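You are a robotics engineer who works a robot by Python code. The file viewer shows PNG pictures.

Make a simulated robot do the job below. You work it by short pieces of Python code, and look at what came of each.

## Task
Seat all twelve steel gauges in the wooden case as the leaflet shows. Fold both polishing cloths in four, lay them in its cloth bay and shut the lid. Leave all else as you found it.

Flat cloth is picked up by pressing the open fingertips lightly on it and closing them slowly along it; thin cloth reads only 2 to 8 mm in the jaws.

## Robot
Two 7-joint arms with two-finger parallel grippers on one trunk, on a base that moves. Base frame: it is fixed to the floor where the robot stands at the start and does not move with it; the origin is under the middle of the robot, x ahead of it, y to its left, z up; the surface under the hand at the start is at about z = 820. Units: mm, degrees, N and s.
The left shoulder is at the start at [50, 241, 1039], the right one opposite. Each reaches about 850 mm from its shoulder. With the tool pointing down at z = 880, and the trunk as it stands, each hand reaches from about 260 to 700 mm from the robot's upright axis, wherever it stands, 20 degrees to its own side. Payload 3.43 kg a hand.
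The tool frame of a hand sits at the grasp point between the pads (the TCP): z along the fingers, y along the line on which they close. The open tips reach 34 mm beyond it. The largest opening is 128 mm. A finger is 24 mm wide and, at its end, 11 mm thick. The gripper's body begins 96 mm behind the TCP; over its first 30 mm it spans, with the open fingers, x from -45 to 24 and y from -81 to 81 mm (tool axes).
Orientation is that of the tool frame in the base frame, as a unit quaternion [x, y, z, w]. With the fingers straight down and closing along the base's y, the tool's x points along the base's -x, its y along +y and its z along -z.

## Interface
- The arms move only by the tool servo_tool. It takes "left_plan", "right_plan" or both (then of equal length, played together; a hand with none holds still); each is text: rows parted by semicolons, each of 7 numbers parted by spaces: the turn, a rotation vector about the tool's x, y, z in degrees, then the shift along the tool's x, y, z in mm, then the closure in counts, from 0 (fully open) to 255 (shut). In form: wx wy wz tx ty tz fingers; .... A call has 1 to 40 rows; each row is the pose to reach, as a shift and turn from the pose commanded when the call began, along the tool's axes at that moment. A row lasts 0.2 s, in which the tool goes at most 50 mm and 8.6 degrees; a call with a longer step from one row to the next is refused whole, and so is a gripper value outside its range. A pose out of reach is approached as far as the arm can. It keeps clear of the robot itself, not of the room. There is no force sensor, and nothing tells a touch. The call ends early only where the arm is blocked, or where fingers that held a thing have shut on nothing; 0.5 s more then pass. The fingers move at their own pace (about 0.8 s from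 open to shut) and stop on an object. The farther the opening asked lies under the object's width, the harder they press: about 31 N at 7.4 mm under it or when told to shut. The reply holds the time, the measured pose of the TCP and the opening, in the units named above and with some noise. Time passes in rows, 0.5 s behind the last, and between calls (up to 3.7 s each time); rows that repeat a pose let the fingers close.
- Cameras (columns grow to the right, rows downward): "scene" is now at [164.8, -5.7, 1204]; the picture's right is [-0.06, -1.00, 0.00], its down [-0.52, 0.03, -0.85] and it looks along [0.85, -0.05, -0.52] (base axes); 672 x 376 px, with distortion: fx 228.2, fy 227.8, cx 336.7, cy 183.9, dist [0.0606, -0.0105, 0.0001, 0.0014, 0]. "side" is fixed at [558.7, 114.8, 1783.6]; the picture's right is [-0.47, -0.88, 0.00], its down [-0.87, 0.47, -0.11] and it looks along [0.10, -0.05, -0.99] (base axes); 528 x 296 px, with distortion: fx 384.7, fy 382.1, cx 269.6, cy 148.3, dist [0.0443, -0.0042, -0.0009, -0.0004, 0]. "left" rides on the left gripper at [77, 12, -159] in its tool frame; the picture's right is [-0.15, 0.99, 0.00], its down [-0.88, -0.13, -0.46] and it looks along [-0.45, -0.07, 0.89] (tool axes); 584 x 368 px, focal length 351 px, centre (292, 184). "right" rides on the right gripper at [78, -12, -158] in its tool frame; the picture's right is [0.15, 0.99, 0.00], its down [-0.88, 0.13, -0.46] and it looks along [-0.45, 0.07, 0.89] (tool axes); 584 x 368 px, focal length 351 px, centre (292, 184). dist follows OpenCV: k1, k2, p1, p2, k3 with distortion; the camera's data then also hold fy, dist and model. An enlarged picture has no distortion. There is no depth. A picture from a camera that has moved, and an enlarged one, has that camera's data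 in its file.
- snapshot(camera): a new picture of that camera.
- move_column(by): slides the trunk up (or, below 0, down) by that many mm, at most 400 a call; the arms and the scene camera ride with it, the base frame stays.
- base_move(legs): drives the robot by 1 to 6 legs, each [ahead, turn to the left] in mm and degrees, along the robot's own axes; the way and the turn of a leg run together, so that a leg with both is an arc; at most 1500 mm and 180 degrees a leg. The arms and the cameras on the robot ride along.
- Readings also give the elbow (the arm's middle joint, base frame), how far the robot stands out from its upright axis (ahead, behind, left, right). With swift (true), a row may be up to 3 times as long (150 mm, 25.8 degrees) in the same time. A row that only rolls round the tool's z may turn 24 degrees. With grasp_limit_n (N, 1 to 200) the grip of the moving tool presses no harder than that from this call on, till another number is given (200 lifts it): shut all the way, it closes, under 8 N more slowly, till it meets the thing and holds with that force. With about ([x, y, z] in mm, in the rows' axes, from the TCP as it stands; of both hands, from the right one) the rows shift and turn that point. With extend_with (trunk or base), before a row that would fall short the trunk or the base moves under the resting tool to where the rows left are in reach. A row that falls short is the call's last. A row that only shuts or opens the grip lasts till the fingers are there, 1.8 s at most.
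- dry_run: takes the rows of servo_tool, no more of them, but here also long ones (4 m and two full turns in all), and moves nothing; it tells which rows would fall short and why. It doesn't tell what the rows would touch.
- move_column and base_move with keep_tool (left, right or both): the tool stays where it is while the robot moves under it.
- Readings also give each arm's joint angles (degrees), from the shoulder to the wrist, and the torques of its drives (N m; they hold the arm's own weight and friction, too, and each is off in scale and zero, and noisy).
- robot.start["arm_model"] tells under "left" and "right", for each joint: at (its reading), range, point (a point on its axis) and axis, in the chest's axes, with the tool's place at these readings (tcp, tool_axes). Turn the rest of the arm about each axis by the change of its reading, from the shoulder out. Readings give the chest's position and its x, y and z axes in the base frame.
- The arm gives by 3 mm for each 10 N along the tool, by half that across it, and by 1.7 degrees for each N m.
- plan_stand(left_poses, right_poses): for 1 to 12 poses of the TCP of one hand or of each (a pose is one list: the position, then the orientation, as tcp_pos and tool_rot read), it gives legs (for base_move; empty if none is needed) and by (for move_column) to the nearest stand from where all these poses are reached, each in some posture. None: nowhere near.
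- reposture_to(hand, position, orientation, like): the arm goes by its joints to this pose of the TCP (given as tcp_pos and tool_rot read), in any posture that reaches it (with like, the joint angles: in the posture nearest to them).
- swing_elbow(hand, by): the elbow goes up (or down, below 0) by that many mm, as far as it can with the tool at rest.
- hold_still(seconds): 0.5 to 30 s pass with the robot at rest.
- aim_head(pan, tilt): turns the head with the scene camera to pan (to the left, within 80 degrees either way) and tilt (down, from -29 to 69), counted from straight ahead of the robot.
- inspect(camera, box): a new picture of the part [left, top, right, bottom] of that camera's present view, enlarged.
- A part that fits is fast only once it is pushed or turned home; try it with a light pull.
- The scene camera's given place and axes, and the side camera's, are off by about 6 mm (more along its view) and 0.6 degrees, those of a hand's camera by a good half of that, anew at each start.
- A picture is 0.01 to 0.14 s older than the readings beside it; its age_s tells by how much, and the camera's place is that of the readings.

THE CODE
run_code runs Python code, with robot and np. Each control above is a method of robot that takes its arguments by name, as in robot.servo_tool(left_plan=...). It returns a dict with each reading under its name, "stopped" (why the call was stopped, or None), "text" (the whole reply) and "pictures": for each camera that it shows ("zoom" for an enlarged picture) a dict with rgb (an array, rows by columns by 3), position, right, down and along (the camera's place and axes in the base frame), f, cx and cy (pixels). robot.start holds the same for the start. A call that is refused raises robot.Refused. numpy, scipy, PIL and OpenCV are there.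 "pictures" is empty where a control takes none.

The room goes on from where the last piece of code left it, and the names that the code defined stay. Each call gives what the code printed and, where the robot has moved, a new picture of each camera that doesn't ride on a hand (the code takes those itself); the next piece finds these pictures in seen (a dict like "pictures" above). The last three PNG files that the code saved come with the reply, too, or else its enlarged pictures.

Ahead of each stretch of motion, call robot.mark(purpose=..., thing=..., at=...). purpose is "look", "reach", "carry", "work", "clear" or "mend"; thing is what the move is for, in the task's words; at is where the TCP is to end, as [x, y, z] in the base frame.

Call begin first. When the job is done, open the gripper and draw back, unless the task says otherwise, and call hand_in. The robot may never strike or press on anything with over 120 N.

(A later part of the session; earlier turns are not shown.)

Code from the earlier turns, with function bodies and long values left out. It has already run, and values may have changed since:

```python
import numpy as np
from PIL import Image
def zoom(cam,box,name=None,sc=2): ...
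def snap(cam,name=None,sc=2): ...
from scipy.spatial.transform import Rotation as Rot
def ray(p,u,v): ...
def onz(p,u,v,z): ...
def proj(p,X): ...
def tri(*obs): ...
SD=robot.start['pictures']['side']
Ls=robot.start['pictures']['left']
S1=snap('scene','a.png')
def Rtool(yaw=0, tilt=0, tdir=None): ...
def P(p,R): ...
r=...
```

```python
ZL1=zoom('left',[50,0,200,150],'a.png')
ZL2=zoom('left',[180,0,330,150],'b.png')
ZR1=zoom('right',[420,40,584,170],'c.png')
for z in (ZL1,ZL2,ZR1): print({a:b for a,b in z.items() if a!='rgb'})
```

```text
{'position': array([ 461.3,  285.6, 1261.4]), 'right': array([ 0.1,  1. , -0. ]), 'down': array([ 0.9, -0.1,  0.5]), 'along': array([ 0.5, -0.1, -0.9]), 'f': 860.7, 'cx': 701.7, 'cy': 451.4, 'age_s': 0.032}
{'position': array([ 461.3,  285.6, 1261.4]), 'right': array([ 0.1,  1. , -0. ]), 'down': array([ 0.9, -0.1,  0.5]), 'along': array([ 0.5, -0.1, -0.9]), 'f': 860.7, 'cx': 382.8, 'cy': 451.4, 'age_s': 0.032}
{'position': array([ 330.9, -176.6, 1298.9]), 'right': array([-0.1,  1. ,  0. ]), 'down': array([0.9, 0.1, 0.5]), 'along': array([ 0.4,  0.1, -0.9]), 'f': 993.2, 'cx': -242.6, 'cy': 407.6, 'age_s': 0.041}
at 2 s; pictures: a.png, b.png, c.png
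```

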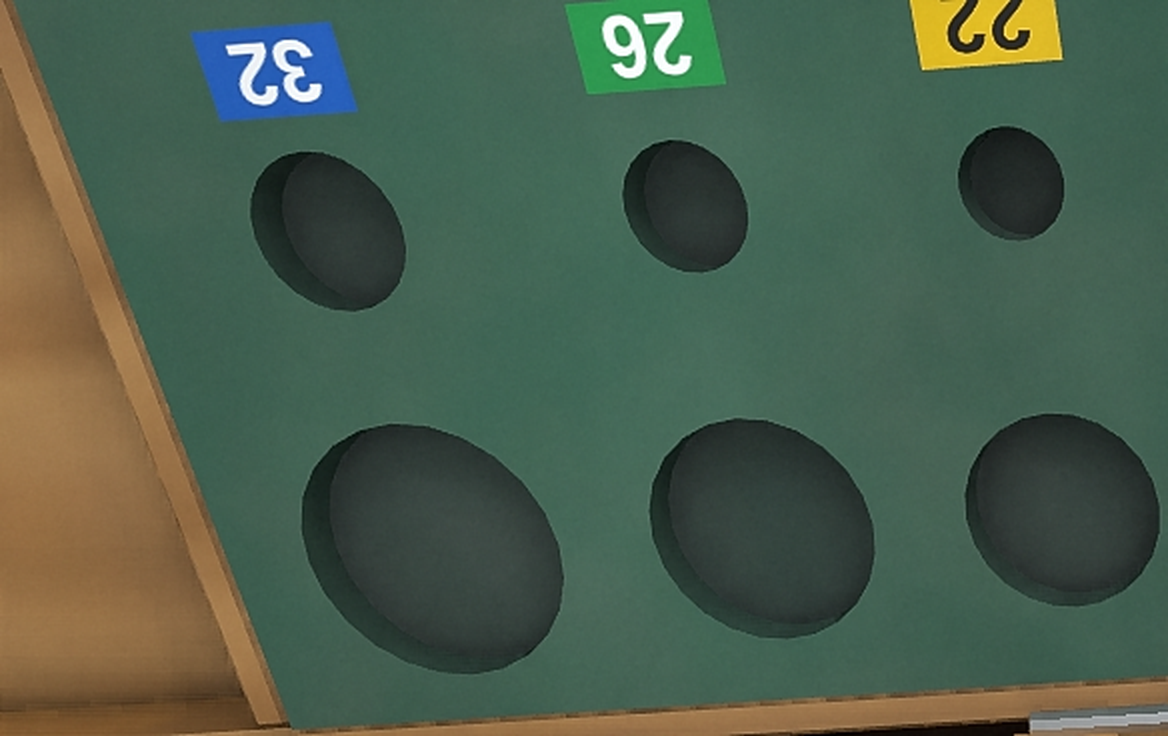

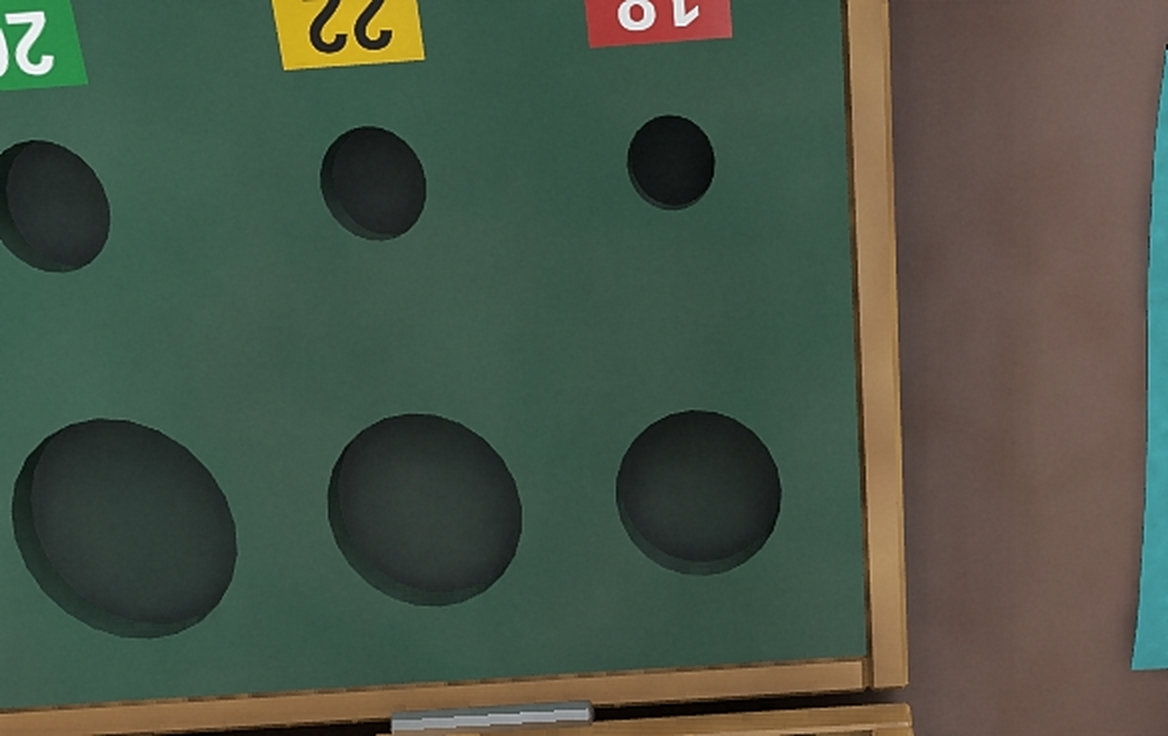

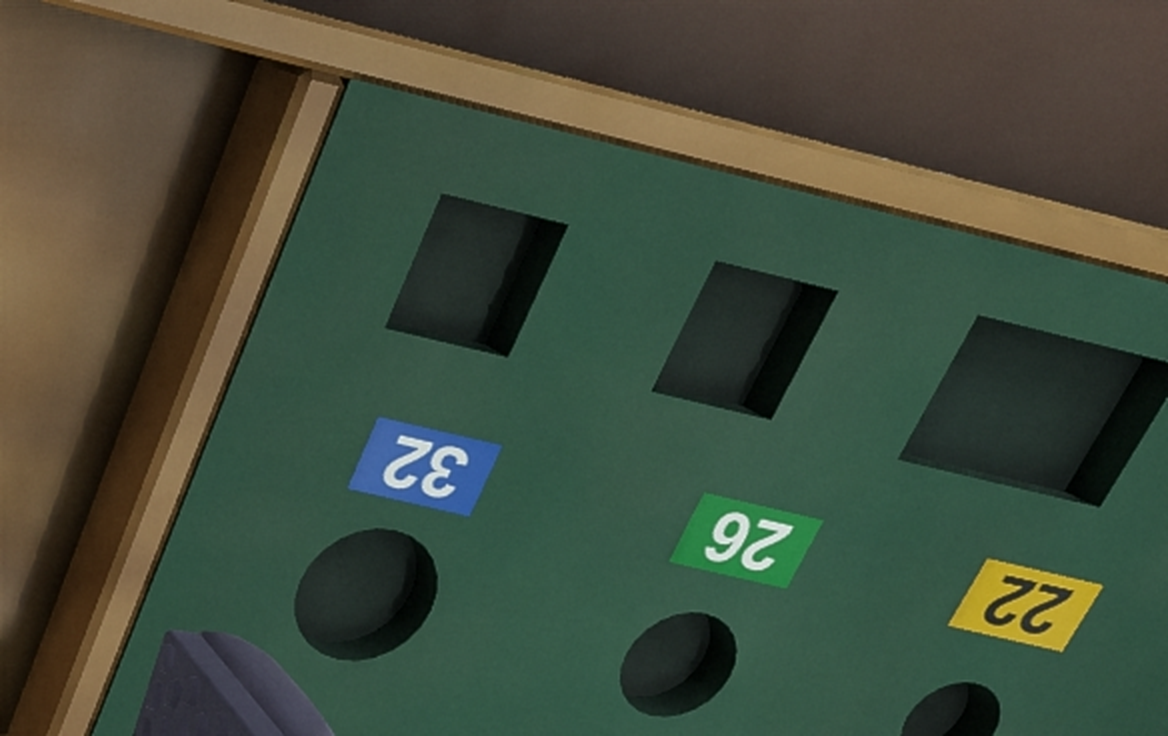

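```python
from scipy.ndimage import map_coordinates, gaussian_filter
from scipy.optimize import least_squares
from PIL import ImageDraw
def samp(p,X,ch=None):
    uv=proj(p,X); img=p['rgb'].astype(float)
    # pixel centres at +0.5
    return np.stack([map_coordinates(img[...,c],[uv[:,1]-0.5,uv[:,0]-0.5],order=1,mode='nearest') for c in range(3)],1),uv
def ortho(p,c,z,half=(60,60),res=0.15,name=None,grid=10,yaw=0):
    # top-down picture: up = +x, left = +y
    nx=int(2*half[0]/res); ny=int(2*half[1]/res)
    a=half[0]-(np.arange(nx)+.5)*res; b=half[1]-(np.arange(ny)+.5)*res
    A,B=np.meshgrid(a,b,indexing='ij'); cs,sn=np.cos(np.radians(yaw)),np.sin(np.radians(yaw))
    X=np.stack([c[0]+A.ravel()*cs-B.ravel()*sn,c[1]+A.ravel()*sn+B.ravel()*cs,np.full(A.size,z)],1)
    s,uv=samp(p,X); h,w=p['rgb'].shape[:2]
    s[(uv[:,0]<0)|(uv[:,0]>w)|(uv[:,1]<0)|(uv[:,1]>h)]=0
    im=Image.fromarray(s.reshape(nx,ny,3).astype(np.uint8))
    if grid:
        d=ImageDraw.Draw(im)
        ox,oy=(c[0],c[1]) if yaw==0 else (0,0)
        for gx in np.arange(np.ceil((ox-half[0])/grid)*grid,ox+half[0],grid):
            r=(ox+half[0]-gx)/res; d.text((2,r-5),'%d'%gx,fill=(255,255,0))
            for gy in np.arange(np.ceil((oy-half[1])/grid)*grid,oy+half[1],grid):
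                cc=(oy+half[1]-gy)/res; d.line([cc-2,r,cc+2,r],fill=(255,255,0)); d.line([cc,r-2,cc,r+2],fill=(255,255,0))
        for gy in np.arange(np.ceil((oy-half[1])/grid)*grid,oy+half[1],grid):
            d.text(((oy+half[1]-gy)/res-8,2),'%d'%gy,fill=(255,255,0))
    if name: im.save(name)
    return im
def fitcirc(p,c,z,r,win=4,sign=1,ch=lambda s:s[:,1],n=72,angs=None,iters=3,fixr=False):
    c=np.array(c[:2],float); h,w=p['rgb'].shape[:2]
    for it in range(iters):
        pts=[]
        for a in (np.linspace(0,360,n,endpoint=False) if angs is None else angs):
            a=np.radians(a); rr=np.arange(r-win,r+win,0.05)
            X=np.stack([c[0]+rr*np.cos(a),c[1]+rr*np.sin(a),np.full(len(rr),z)],1)
            s,uv=samp(p,X)
            if uv[:,0].min()<1 or uv[:,1].min()<1 or uv[:,0].max()>w-1 or uv[:,1].max()>h-1: continue
            g=np.gradient(gaussian_filter(ch(s),4,mode='nearest'))
            g=g*sign if sign else np.abs(g)
            k=np.argmax(g[3:-3])+3; pts.append(X[k,:2])
        pts=np.array(pts)
        if fixr:
            f=least_squares(lambda q:np.linalg.norm(pts-q[:2],axis=1)-r,[*c],loss='cauchy',f_scale=0.2); c=f.x[:2]
        else:
            f=least_squares(lambda q:np.linalg.norm(pts-q[:2],axis=1)-q[2],[*c,r],loss='cauchy',f_scale=0.2); c=f.x[:2]; r=f.x[2]
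        win=max(1.2,win*0.5)
    return np.array([*c,z]),r,float(np.median(np.abs(f.fun)))
ZS1=zoom('side',[190,160,340,245]); ZS2=zoom('side',[210,210,360,295])
ortho(ZL1,(500,110),856,(90,130),0.25,'a.png',grid=20)
ortho(ZS1,(500,130),856,(110,160),0.3,'b.png',grid=20)
ortho(ZR1,(420,110),856,(90,130),0.25,'c.png',grid=20)
```

```text
at 2 s; pictures: a.png, b.png, c.png
```

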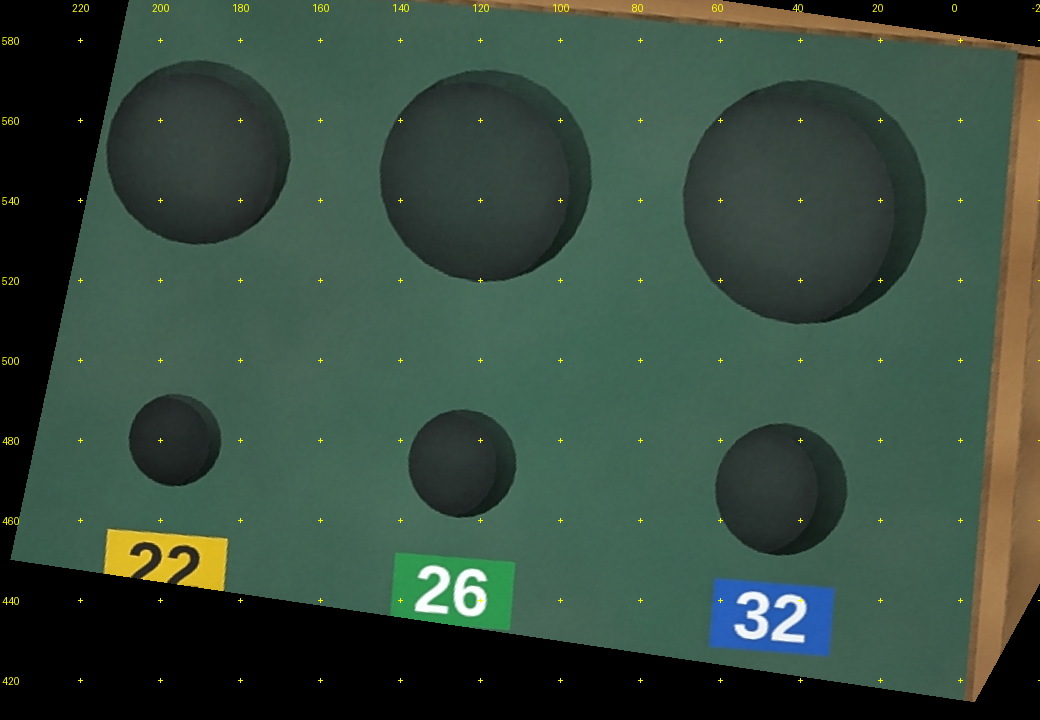

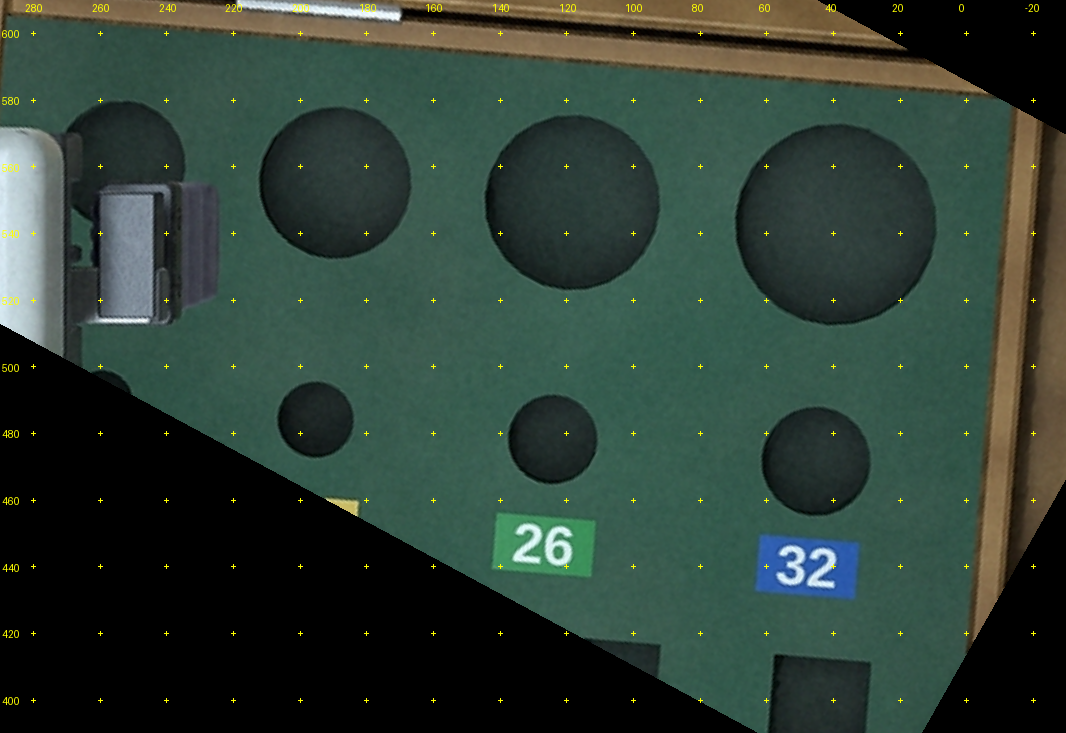

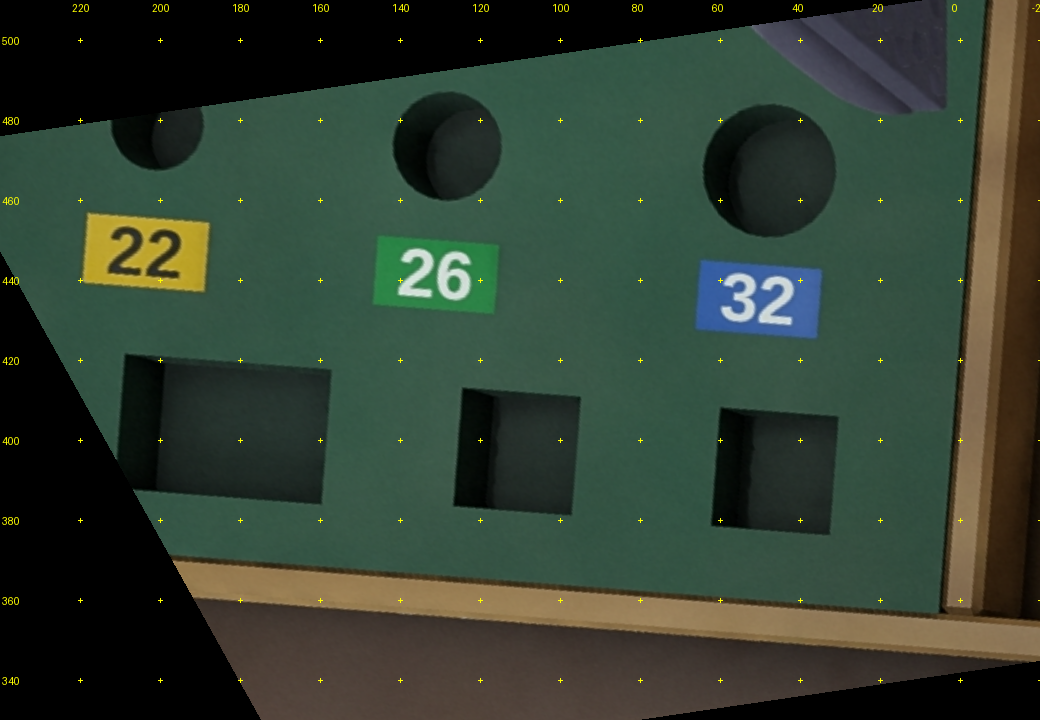

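```python
np.set_printoptions(precision=2,suppress=True,linewidth=150)
PK0={'R32':((540,39),30),'R26':((546,119),26),'R22':((552,190),23),'R18':((557,254),19.5),'P32':((468,45),16.5),'P26':((474,125),13.5),'P22':((480,196),11.5),'P18':((485,260),9.5)}
for z in (856,859):
  for n,(c,r) in PK0.items():
    out=[]
    for nm,p,off in (('L1',ZL1,(0,0)),('L2',ZL2,(0,0)),('R',ZR1,(-1,3)),('S',ZS1,(3,0))):
        uv=proj(p,[c[0],c[1],z])[0]; h,w=p['rgb'].shape[:2]
        if 25<uv[0]<w-25 and 20<uv[1]<h-20:
            cc,rr,e=fitcirc(p,np.add(c,off),z,r); out.append('%s %s d=%.2f e=%.2f'%(nm,cc[:2],2*rr,e))
    print(z,n,' | '.join(out))
ZG1=zoom('side',[20,125,108,195],'a.png'); ZG2=zoom('side',[85,95,173,165],'b.png'); ZG3=zoom('side',[85,180,173,240],'c.png')
```

```text
856 R32 L1 [539.49  38.79] d=60.82 e=0.10 | S [542.65  39.2 ] d=60.21 e=0.10
856 R26 L1 [546.02 118.56] d=52.90 e=0.10 | L2 [546.02 118.54] d=52.90 e=0.10 | S [549.2  118.22] d=52.36 e=0.10
856 R22 L1 [551.88 190.39] d=45.98 e=0.05 | L2 [551.87 190.39] d=45.97 e=0.05 | S [555.16 189.4 ] d=45.45 e=0.10
856 R18 L2 [557.22 255.27] d=39.02 e=0.05 | S [560.62 253.64] d=38.43 e=0.15
856 P32 L1 [467.62  44.69] d=32.95 e=0.05 | R [467.31  47.58] d=33.22 e=0.05 | S [471.55  45.13] d=32.58 e=0.05
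856 P26 L1 [474.11 124.42] d=26.98 e=0.05 | L2 [474.11 124.4 ] d=26.97 e=0.05 | R [473.45 128.15] d=27.16 e=0.05 | S [478.19 124.17] d=26.74 e=0.05
856 P22 L1 [479.97 196.23] d=23.00 e=0.05 | L2 [479.97 196.22] d=23.01 e=0.05 | S [484.1  195.28] d=22.71 e=0.06
856 P18 L2 [485.27 261.12] d=18.99 e=0.05
859 R32 L1 [538.91  40.62] d=60.37 e=0.10 | S [542.71  39.45] d=60.02 e=0.10
859 R26 L1 [545.4  119.79] d=52.51 e=0.09 | L2 [545.4  119.77] d=52.51 e=0.10 | S [549.23 118.21] d=52.20 e=0.10
859 R22 L1 [551.21 191.09] d=45.63 e=0.05 | L2 [551.2  191.09] d=45.63 e=0.06 | S [555.18 189.16] d=45.31 e=0.10
859 R18 L2 [556.51 255.49] d=38.72 e=0.05 | S [560.62 253.19] d=38.30 e=0.15
859 P32 L1 [467.58  46.47] d=32.71 e=0.05 | R [466.39  46.07] d=32.99 e=0.05 | S [471.84  45.35] d=32.47 e=0.05
859 P26 L1 [474.02 125.61] d=26.78 e=0.05 | R [472.49 126.08] d=26.97 e=0.05 | S [478.45 124.14] d=26.65 e=0.05
859 P22 L1 [479.83 196.89] d=22.83 e=0.05 | L2 [479.83 196.88] d=22.84 e=0.05 | S [484.35 195.02] d=22.64 e=0.05
859 P18 L2 [485.09 261.3 ] d=18.85 e=0.05
at 2 s; pictures: a.png, b.png, c.png
```

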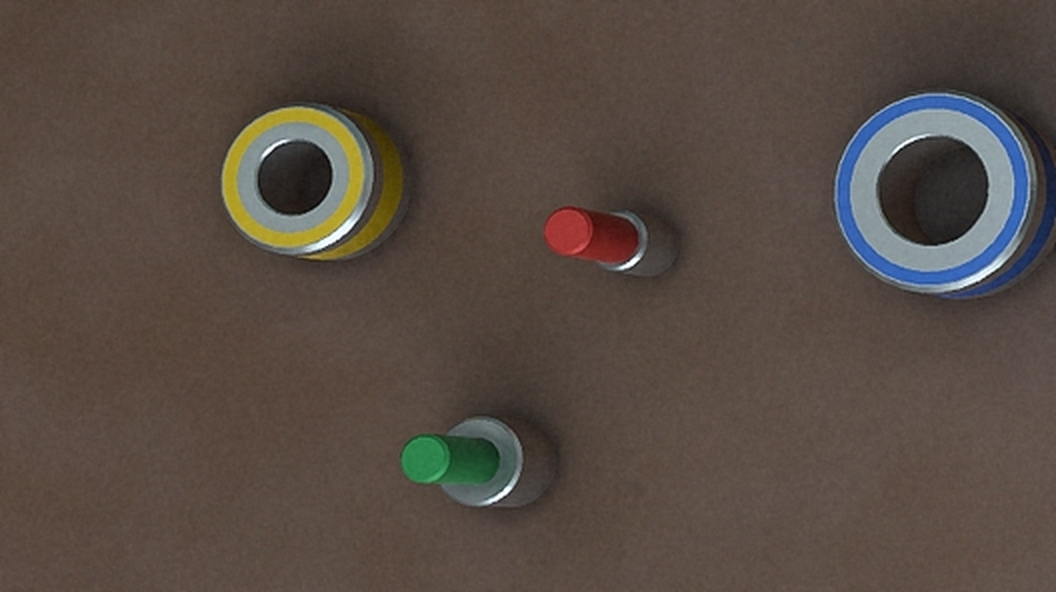

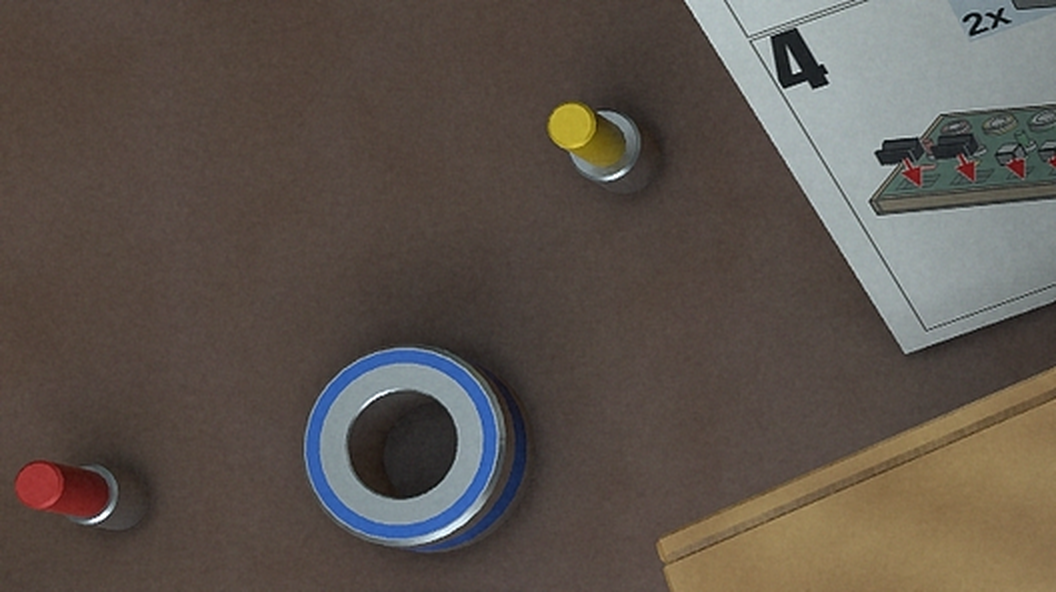

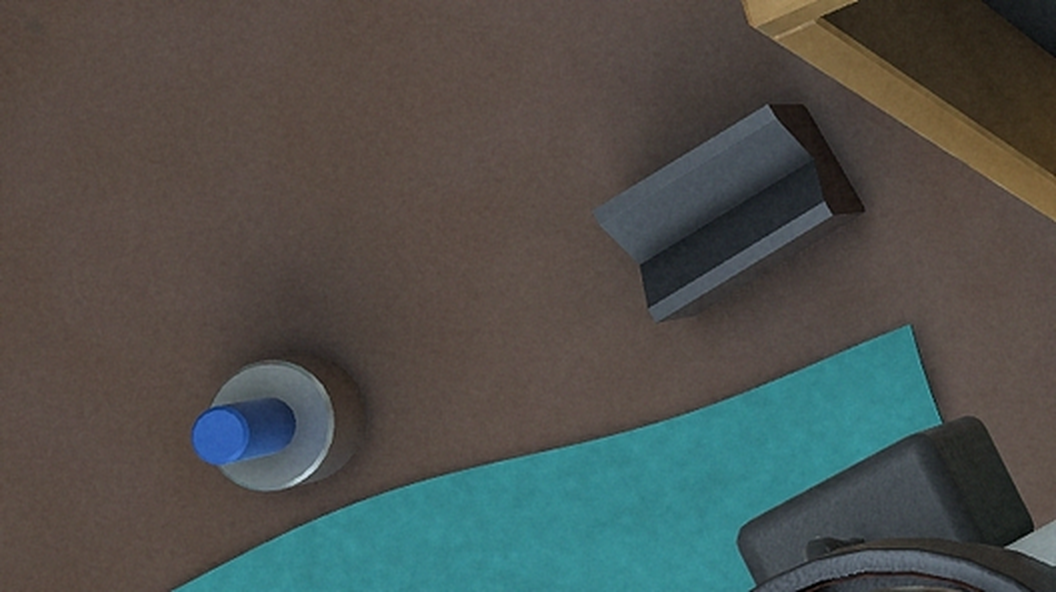

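```python
def stand_of(r,start=(4.0,-1.2,0.1)):
    if r.get('legs') is None: return None
    x,y,h=start
    for a,t in r['legs']:
        if abs(t)<1e-6: x+=a*np.cos(np.radians(h)); y+=a*np.sin(np.radians(h))
        else:
            R_=a/np.radians(t); x+=R_*(np.sin(np.radians(h+t))-np.sin(np.radians(h))); y+=-R_*(np.cos(np.radians(h+t))-np.cos(np.radians(h))); h+=t
    return round(x),round(y),round(h,1),r['by']
def edge_x(y): return 287+(y-122)*0.084
for x in (650,700,720,740,760,780,800,850):
    r=robot.plan_stand(left_poses=[P([x+20,241,880],Rtool(0))],right_poses=[P([x-20,-241,880],Rtool(0))]); s=stand_of(r); print('both',x,s, None if s is None else round(edge_x(s[1])-s[0]))
for x in (700,750,800,850,900,950,1000):
    r=robot.plan_stand(left_poses=[P([x,400,880],Rtool(0))]); s=stand_of(r); print('left',x,s,None if s is None else round(edge_x(s[1])-s[0]))
for z in (300,400,500,600,700): print(z,onz(SD,385,262,z),onz(SD,410,296,z))
```

```text
both 650 (154, 149, 0.1, 100.0) 135
both 700 (154, 149, 0.1, 100.0) 135
both 720 (154, 149, 0.1, 100.0) 135
both 740 (154, 149, 0.1, 100.0) 135
both 760 None None
both 780 None None
both 800 None None
both 850 None None
left 700 (79, 74, -29.9, 0.0) 204
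left 750 (79, 149, -59.9, 0.0) 210
left 800 (78, 299, -59.9, 100.0) 224
left 850 (78, 299, -59.9, 0.0) 224
left 900 (153, 524, -89.9, -100.0) 168
left 950 None None
left 1000 None None
300 [ 126.74 -141.    300.  ] [ -20.67 -159.35  300.  ]
400 [ 155.86 -123.76  400.  ] [  18.38 -140.87  400.  ]
500 [ 184.97 -106.52  500.  ] [  57.43 -122.39  500.  ]
600 [214.09 -89.28 600.  ] [  96.48 -103.91  600.  ]
700 [243.2  -72.03 700.  ] [135.53 -85.43 700.  ]
at 2 s; pictures: scene, side
```

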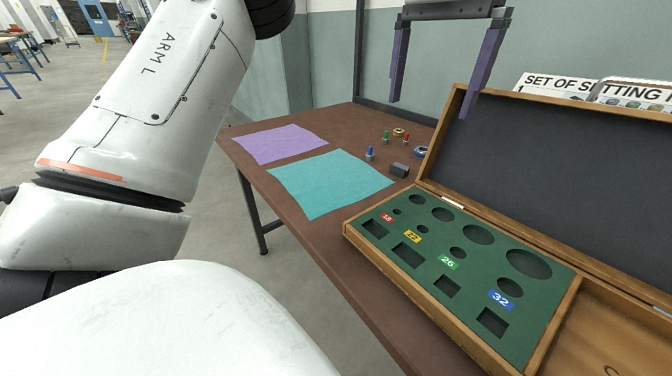

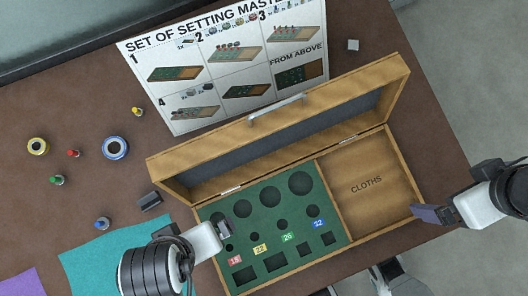

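```python
ZH1=zoom('side',[235,80,323,135],'a.png')
ZH2=zoom('scene',[560,50,672,130],'b.png')
ZH3=zoom('side',[135,145,260,220],'c.png')
```

```text
at 2 s; pictures: a.png, b.png, c.png
```

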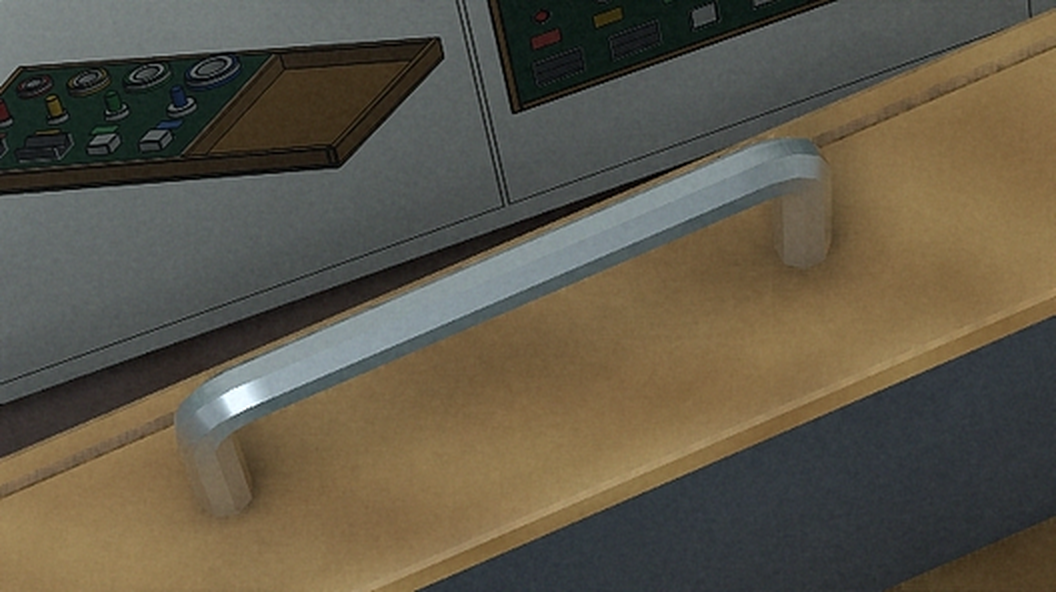

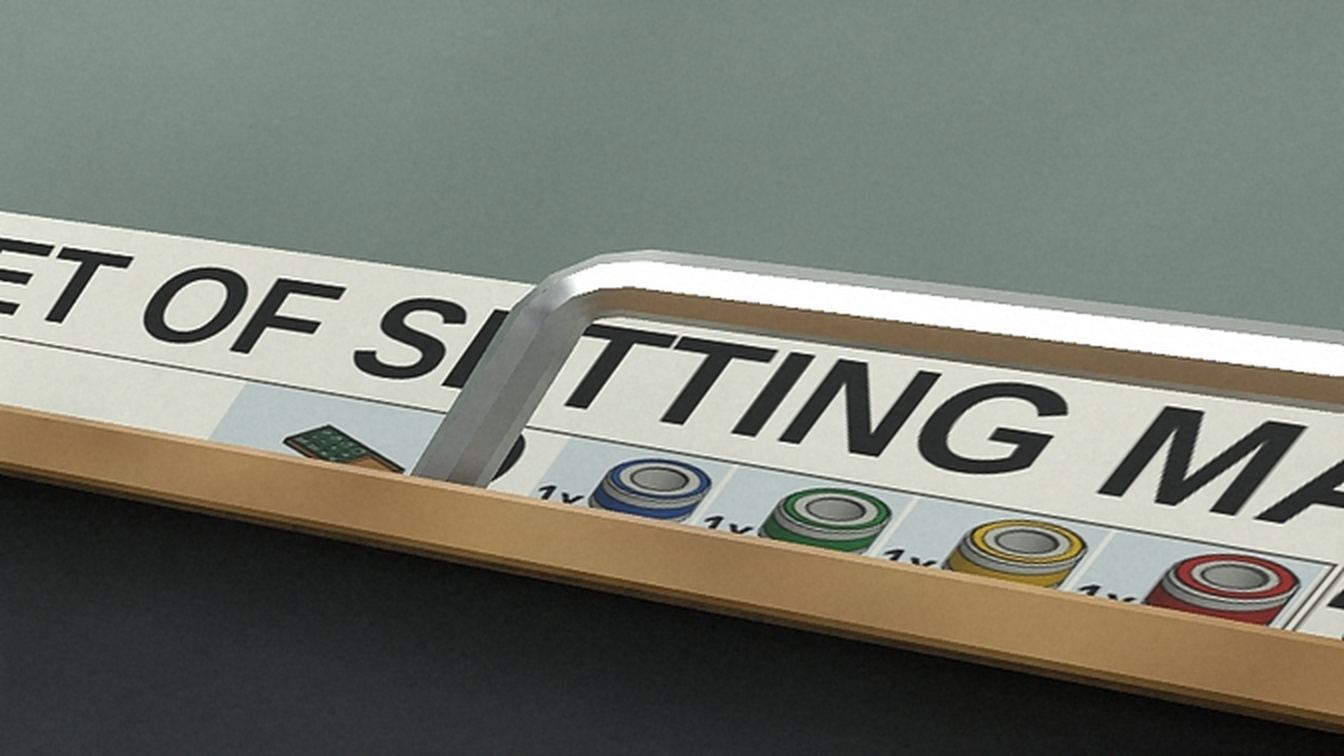

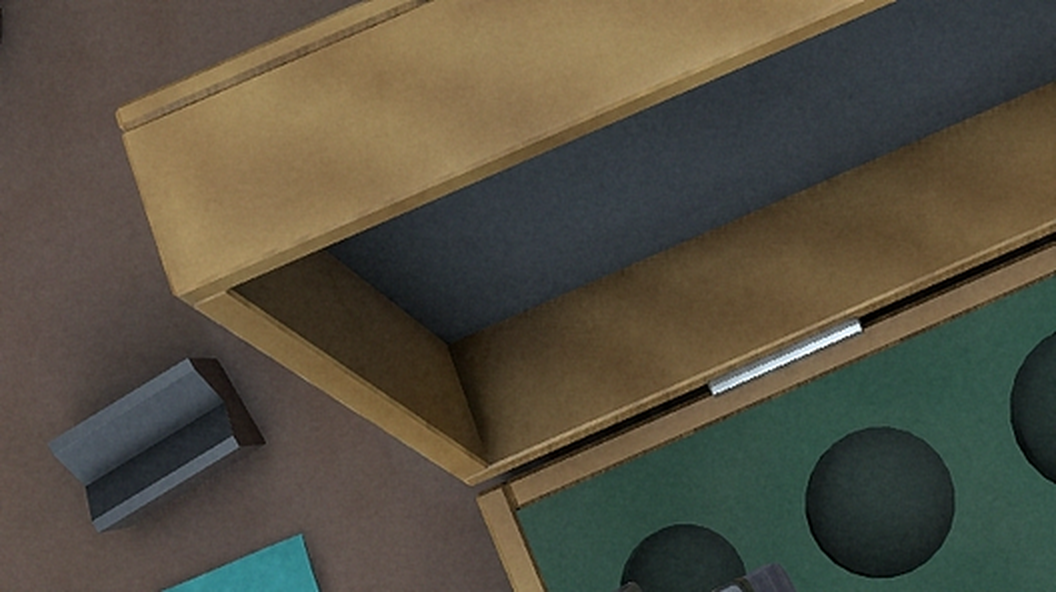

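```python
Z1=zoom('side',[100,200,260,296],'a.png')
Z2=zoom('side',[400,145,528,240],'b.png')
ZGR=zoom('right',[165,180,275,280],'c.png')
print('left box',[onz(Z1,u/2,v/2,1280) for u,v in [(340,260)]])
```

```text
left box [array([ 575.77,  279.32, 1280.  ])]
at 2 s; pictures: a.png, b.png, c.png
```

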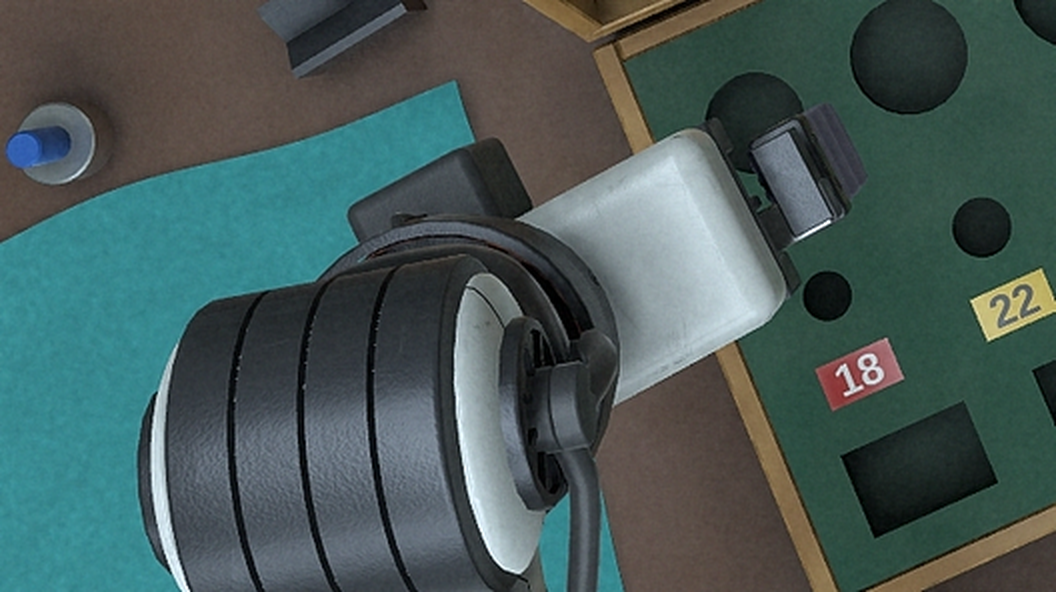

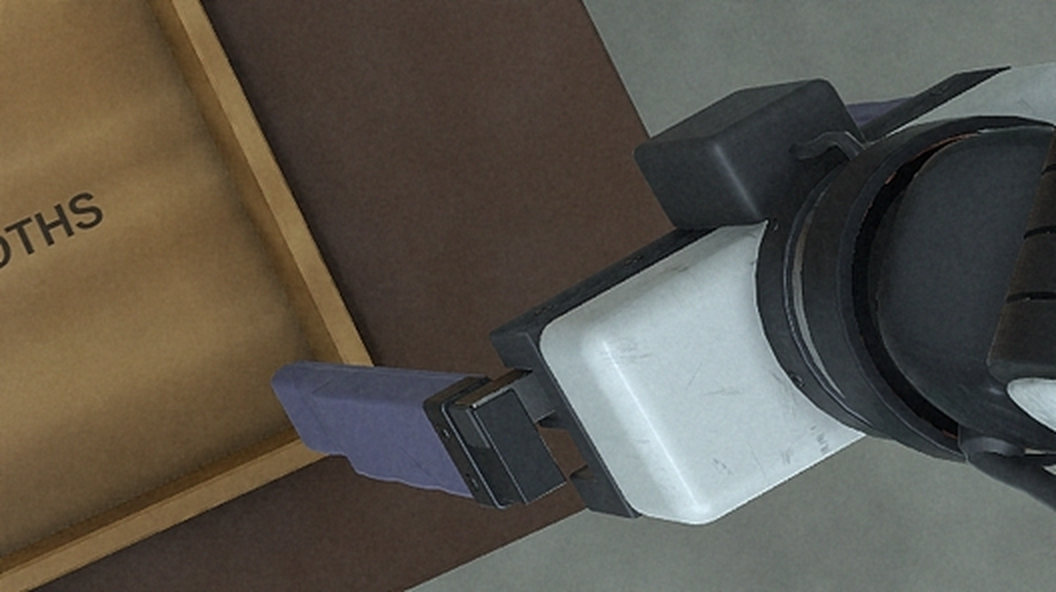

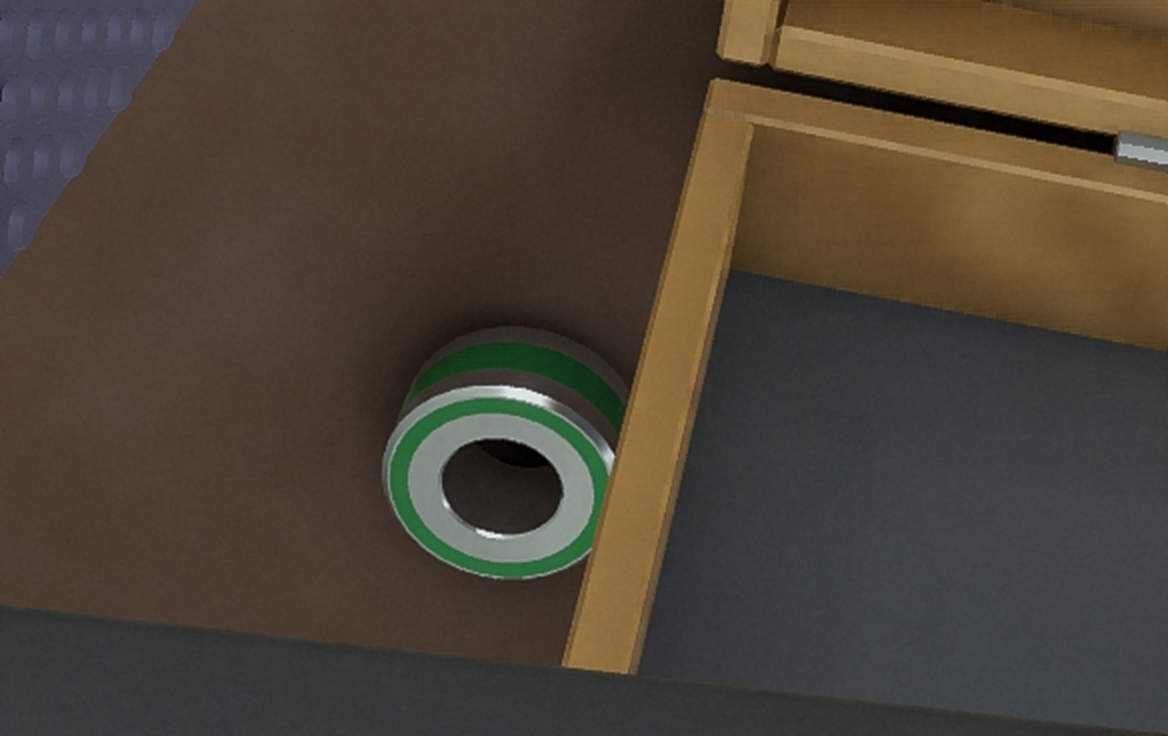

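```python
AM=robot.start['arm_model']
STATE=dict(robot.start)
def T_(p,R): 
    T=np.eye(4); T[:3,:3]=R.as_matrix() if isinstance(R,Rot) else R; T[:3,3]=p; return T
def fk(hand,q,full=False):
    m=AM[hand]; T=np.eye(4); pts=[]; axs=[]
    for i in range(7):
        a=np.array(m['axis'][i]); a=a/np.linalg.norm(a); p=np.array(m['point'][i])
        pts.append(T[:3,:3]@p+T[:3,3]); axs.append(T[:3,:3]@a)
        R=Rot.from_rotvec(a*np.radians(q[i]-m['at'][i])).as_matrix()
        T=T@T_(p-R@p,R)
    T0=T_(m['tcp'],Rot.from_matrix(np.array(m['tool_axes']).T))
    return (T@T0,np.array(pts),np.array(axs)) if full else T@T0
def chestT(x,y,h,z=1038.7): return T_([x,y,z],Rot.from_euler('z',h,degrees=True))
def ik(hand,Tw,C,q0=None,iters=60,wpost=0.02):
    m=AM[hand]; lo,hi=np.array(m['range']).T; q=np.array(m['at'] if q0 is None else q0,float)
    Tt=np.linalg.inv(C)@Tw
    for it in range(iters):
        T,pts,axs=fk(hand,q,True)
        e=np.r_[Tt[:3,3]-T[:3,3],200*Rot.from_matrix(Tt[:3,:3]@T[:3,:3].T).as_rotvec()]
        J=np.vstack([np.cross(axs,T[:3,3]-pts).T,200*axs.T])
        Ji=J.T@np.linalg.inv(J@J.T+25*np.eye(6))
        mid=(lo+hi)/2; u=(q-mid)/((hi-lo)/2); g=-wpost*np.sign(u)*np.abs(u)**5*3*(it<iters-10)
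        n=np.linalg.norm(e); e2=e*min(1,60/max(n,1e-9))
        dq=Ji@e2+(np.eye(7)-np.linalg.pinv(J)@J)@g
        q=np.clip(q+np.degrees(np.clip(dq,-.3,.3)),lo+2,hi-2)
    T,pts,axs=fk(hand,q,True)
    e=np.r_[Tt[:3,3]-T[:3,3],200*Rot.from_matrix(Tt[:3,:3]@T[:3,:3].T).as_rotvec()]
    pw=(C[:3,:3]@pts.T).T+C[:3,3]
    return q,float(np.linalg.norm(e)),pw[3],pw[5]
def tip2tcp(pt,R,d):
    # TCP such that the point d mm beyond the TCP lies at pt
    return np.array(pt,float)-R.as_matrix()[:,2]*d
C0=chestT(0,0,0)
print(fk('left',STATE['left_joint angles'])[:3,3])
# heights
ZC=zoom('scene',[355,118,445,185])
for z in (840,842,844,846,848):
    a=onz(ZGR,251,243.5,z); c,r,e=fitcirc(ZGR,a,z,19.5,win=1.5,sign=-1,ch=lambda s:s[:,0],angs=np.r_[np.arange(110,440,5)])
    cb,rb,eb=fitcirc(ZGR,c,820,26,win=3,sign=0,ch=lambda s:s[:,0],angs=np.arange(130,215,3),fixr=True)
    print(z,c,2*r,e,'bottom',cb,eb)
def ppix(p,u,v): return (p,u/2,v/2)
print('blue plug top',tri(ppix(ZG3,220,436),(ZC,*proj(ZC,onz(seen['scene'],340+432/11.2*1+0.0*0,100+387/11.2,865))[0])))
Image.fromarray(ZC['rgb']).resize((1344,752),Image.LANCZOS).save('a.png')
```

```text
[539.97 275.59  63.8 ]
840 [ 694.18 -258.77  840.  ] 40.60121283343011 0.05003143506812968 bottom [ 695.08 -259.01  820.  ] 0.052526794299101454
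842 [ 692.59 -258.41  842.  ] 40.424788015208655 0.048827036676163615 bottom [ 695.08 -259.01  820.  ] 0.0520932461061534
844 [ 691.01 -258.05  844.  ] 40.25111829378607 0.04687533060105409 bottom [ 690.68 -258.05  820.  ] 0.06001964420228134
846 [ 689.43 -257.69  846.  ] 40.06916025218964 0.05084560389035886 bottom [ 690.69 -258.04  820.  ] 0.04909554822239315
848 [ 687.85 -257.33  848.  ] 39.894256873289734 0.050638737456282 bottom [ 690.68 -258.04  820.  ] 0.06481370862442404
blue plug top (array([677.66, 480.37, 916.23]), [1.0, 1.0])
at 2 s; pictures: a.png
```

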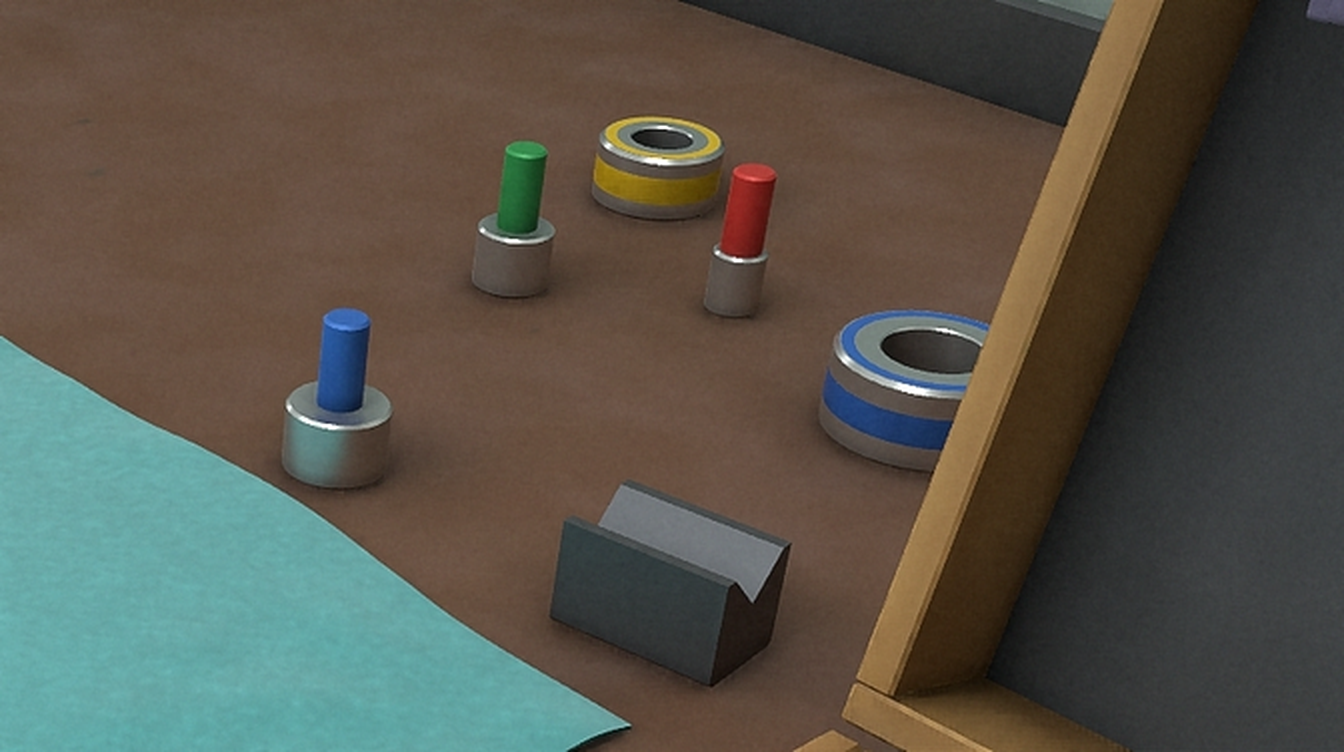

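```python
print({a:b for a,b in S1.items() if a!='rgb'})
for z in (1050,1100,1130): print(z,[onz(S1,u,v,z) for u,v in [(190,260),(250,272),(300,330),(338,374)]])
for n,a,b in [('bplug',(ZG3,220,436),(ZC,346,318)),('gplug',(ZG1,425,459),(ZC,526,149)),('rplug',(ZG1,568,231),(ZC,755,171)),('yring',(ZG1,295,177),(ZC,662,138)),('bring',(ZG2,402,444),(ZC,934,349)),('V',(ZG3,655,320),(ZC,565,521))]:
    print(n,tri(ppix(*a),ppix(*b)))
def Rh(head,tilt,flip=False):
    R=Rtool(head,tilt)
    return R*Rot.from_euler('z',180,degrees=True) if flip else R
for adv in (80,110):
  C=chestT(adv,0,0)
  for flip in (False,True):
    q=STATE['right_joint angles']
    for n,p,R in [('look',(715,-330,980),Rh(75,30,flip)),('pick',(691,-258,838),Rh(70,25,flip)),('place',(546,119,870),Rh(45,25,flip)),('cube',(785,-245,838),Rh(62,20,flip))]:
        q,e,el,wr=ik('right',T_(tip2tcp(p,R,25),R),C,q); print(adv,flip,n,q.round(),round(e,1),el.round(),wr.round())
```

```text
{'position': array([ 132.3,   68.9, 1197.9]), 'right': array([ 0.74, -0.67,  0.  ]), 'down': array([-0.38, -0.43, -0.82]), 'along': array([ 0.55,  0.61, -0.57]), 'f': 228.2, 'cx': 336.7, 'cy': 183.9, 'fy': 227.8, 'dist': array([ 0.06, -0.01,  0.  ,  0.  ,  0.  ]), 'model': 'radial', 'age_s': 0.055}
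1050 [array([ 125.03,  225.64, 1050.  ]), array([ 153.19,  185.39, 1050.  ]), array([ 158.35,  129.77, 1050.  ]), array([ 161.43,  100.33, 1050.  ])]
1100 [array([ 127.49,  172.65, 1100.  ]), array([ 146.13,  146.01, 1100.  ]), array([ 149.54,  109.19, 1100.  ]), array([ 151.58,   89.7 , 1100.  ])]
1130 [array([ 128.96,  140.86, 1130.  ]), array([ 141.89,  122.38, 1130.  ]), array([ 144.26,   96.85, 1130.  ]), array([ 145.67,   83.33, 1130.  ])]
bplug (array([682.9 , 506.63, 863.7 ]), [3.3, 3.3])
gplug (array([828.41, 553.24, 862.65]), [3.4, 3.4])
rplug (array([867.9 , 489.95, 863.42]), [3.2, 3.2])
yring (array([929.42, 565.05, 835.95]), [3.5, 3.5])
bring (array([835.66, 399.94, 842.35]), [3.1, 3.1])
V (array([660.42, 407.83, 846.24]), [2.8, 2.8])
80 False look [ 105.   26.  -75.   11.  -77.  105. -170.] 319.9 [ 406. -359. 1120.] [ 677. -456. 1205.]
80 False pick [  79.   42.  -61.   64.  -88.   89. -170.] 207.2 [ 371. -434. 1001.] [ 653. -362. 1075.]
80 False place [  98.    7.  -87.   94.  -99.   75. -135.] 0.0 [ 437. -257. 1085.] [ 468.   41. 1107.]
80 False cube [  93.   12.  -76.    9.  -85.   86. -170.] 263.2 [ 437. -286. 1060.] [ 734. -325. 1082.]
80 True look [ 108.   23. -109.    5.  -45.  105.  -86.] 3.5 [ 412. -343. 1122.] [ 678. -455. 1205.]
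80 True pick [ -64.  -21. -145.    4. -162. -113.  170.] 1170.1 [-134. -119.  928.] [-386.  -11.  806.]
80 True place [ 43. -21. -42.   4. -56. -16. 170.] 525.2 [ 335. -118.  840.] [526.  -9. 635.]
80 True cube [ 97. -21.  83. 105. -60. -62.  61.] 430.4 [ 424. -149. 1075.] [ 470. -443. 1119.]
110 False look [  98.   39.  -60.   39.  -83.  107. -170.] 268.4 [ 409. -422. 1082.] [ 681. -456. 1206.]
110 False pick [  75.   47.  -58.   75.  -88.   90. -170.] 190.4 [ 380. -455.  991.] [ 653. -362. 1075.]
110 False place [  99.    7.  -86.  100. -100.   77. -130.] 0.0 [ 466. -259. 1086.] [ 468.   41. 1107.]
110 False cube [  89.   26.  -73.   38.  -88.   86. -170.] 211.6 [ 447. -359. 1040.] [ 743. -324. 1083.]
110 True look [ 115.   40. -110.   39.  -46.   94.  -73.] 0.0 [ 390. -425. 1137.] [ 681. -456. 1206.]
110 True pick [ 100.   50. -100.   75.  -64.   73.  -49.] 0.0 [ 371. -466. 1074.] [ 653. -362. 1075.]
110 True place [110.   7. -98. 100. -91.  65.  51.] 0.0 [ 452. -257. 1143.] [ 468.   41. 1107.]
110 True cube [ 95.  26. -91.  37. -72.  81. -52.] 0.0 [ 445. -361. 1062.] [ 743. -324. 1083.]
at 2 s; pictures: none, as the robot has not moved
```

```python
def shifted(p,d):
    q=dict(p); q['position']=np.array(p['position'])+np.array(d); return q
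dS=(-4,1,0)
ZH4=zoom('side',[320,40,430,150],'a.png')
ZH5=zoom('scene',[405,160,500,230],'b.png')
ZH6=zoom('right',[225,170,345,235],'c.png')
h1=tri(ppix(ZL2,392,723),ppix(shifted(ZH3,dS),860,326)); h2=tri(ppix(ZL2,592,713),ppix(shifted(ZH3,dS),712,390))
print(h1,h2)
for z in (857,859,861): print(z,onz(ZL2,196,361.5,z),onz(ZL2,296,356.5,z))
print('handle L bend',tri(ppix(shifted(ZH1,dS),228,398),ppix(ZH2,640,285)))
print('bar',onz(shifted(ZH1,dS),114,199,1112),onz(shifted(ZH1,dS),392,81,1112),'posts',onz(shifted(ZH1,dS),114,248,1078),onz(shifted(ZH1,dS),402,123,1078))
print('lid tl front',tri(ppix(shifted(ZH3,dS),174,293),(S1,454.5,83)), 'back',onz(shifted(ZH3,dS),58.5,55,1068))
```

```text
(array([601.12, 170.82, 860.16]), [0.1, 0.1]) (array([605.79, 219.9 , 859.  ]), [0.6, 0.6])
857 [602.28 169.96 857.  ] [606.97 220.04 857.  ]
859 [601.58 170.53 859.  ] [606.25 220.37 859.  ]
861 [600.89 171.11 861.  ] [605.53 220.69 861.  ]
handle L bend (array([ 686.76,   81.65, 1118.45]), [0.0, 0.0])
bar [ 688.04   81.28 1112.  ] [ 679.32  -18.97 1112.  ] posts [ 679.56   87.64 1078.  ] [ 670.84  -21.61 1078.  ]
lid tl front (array([ 670.41,  292.74, 1089.37]), [1.0, 1.0]) back [ 719.58  289.83 1068.  ]
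at 2 s; pictures: a.png, b.png, c.png
```

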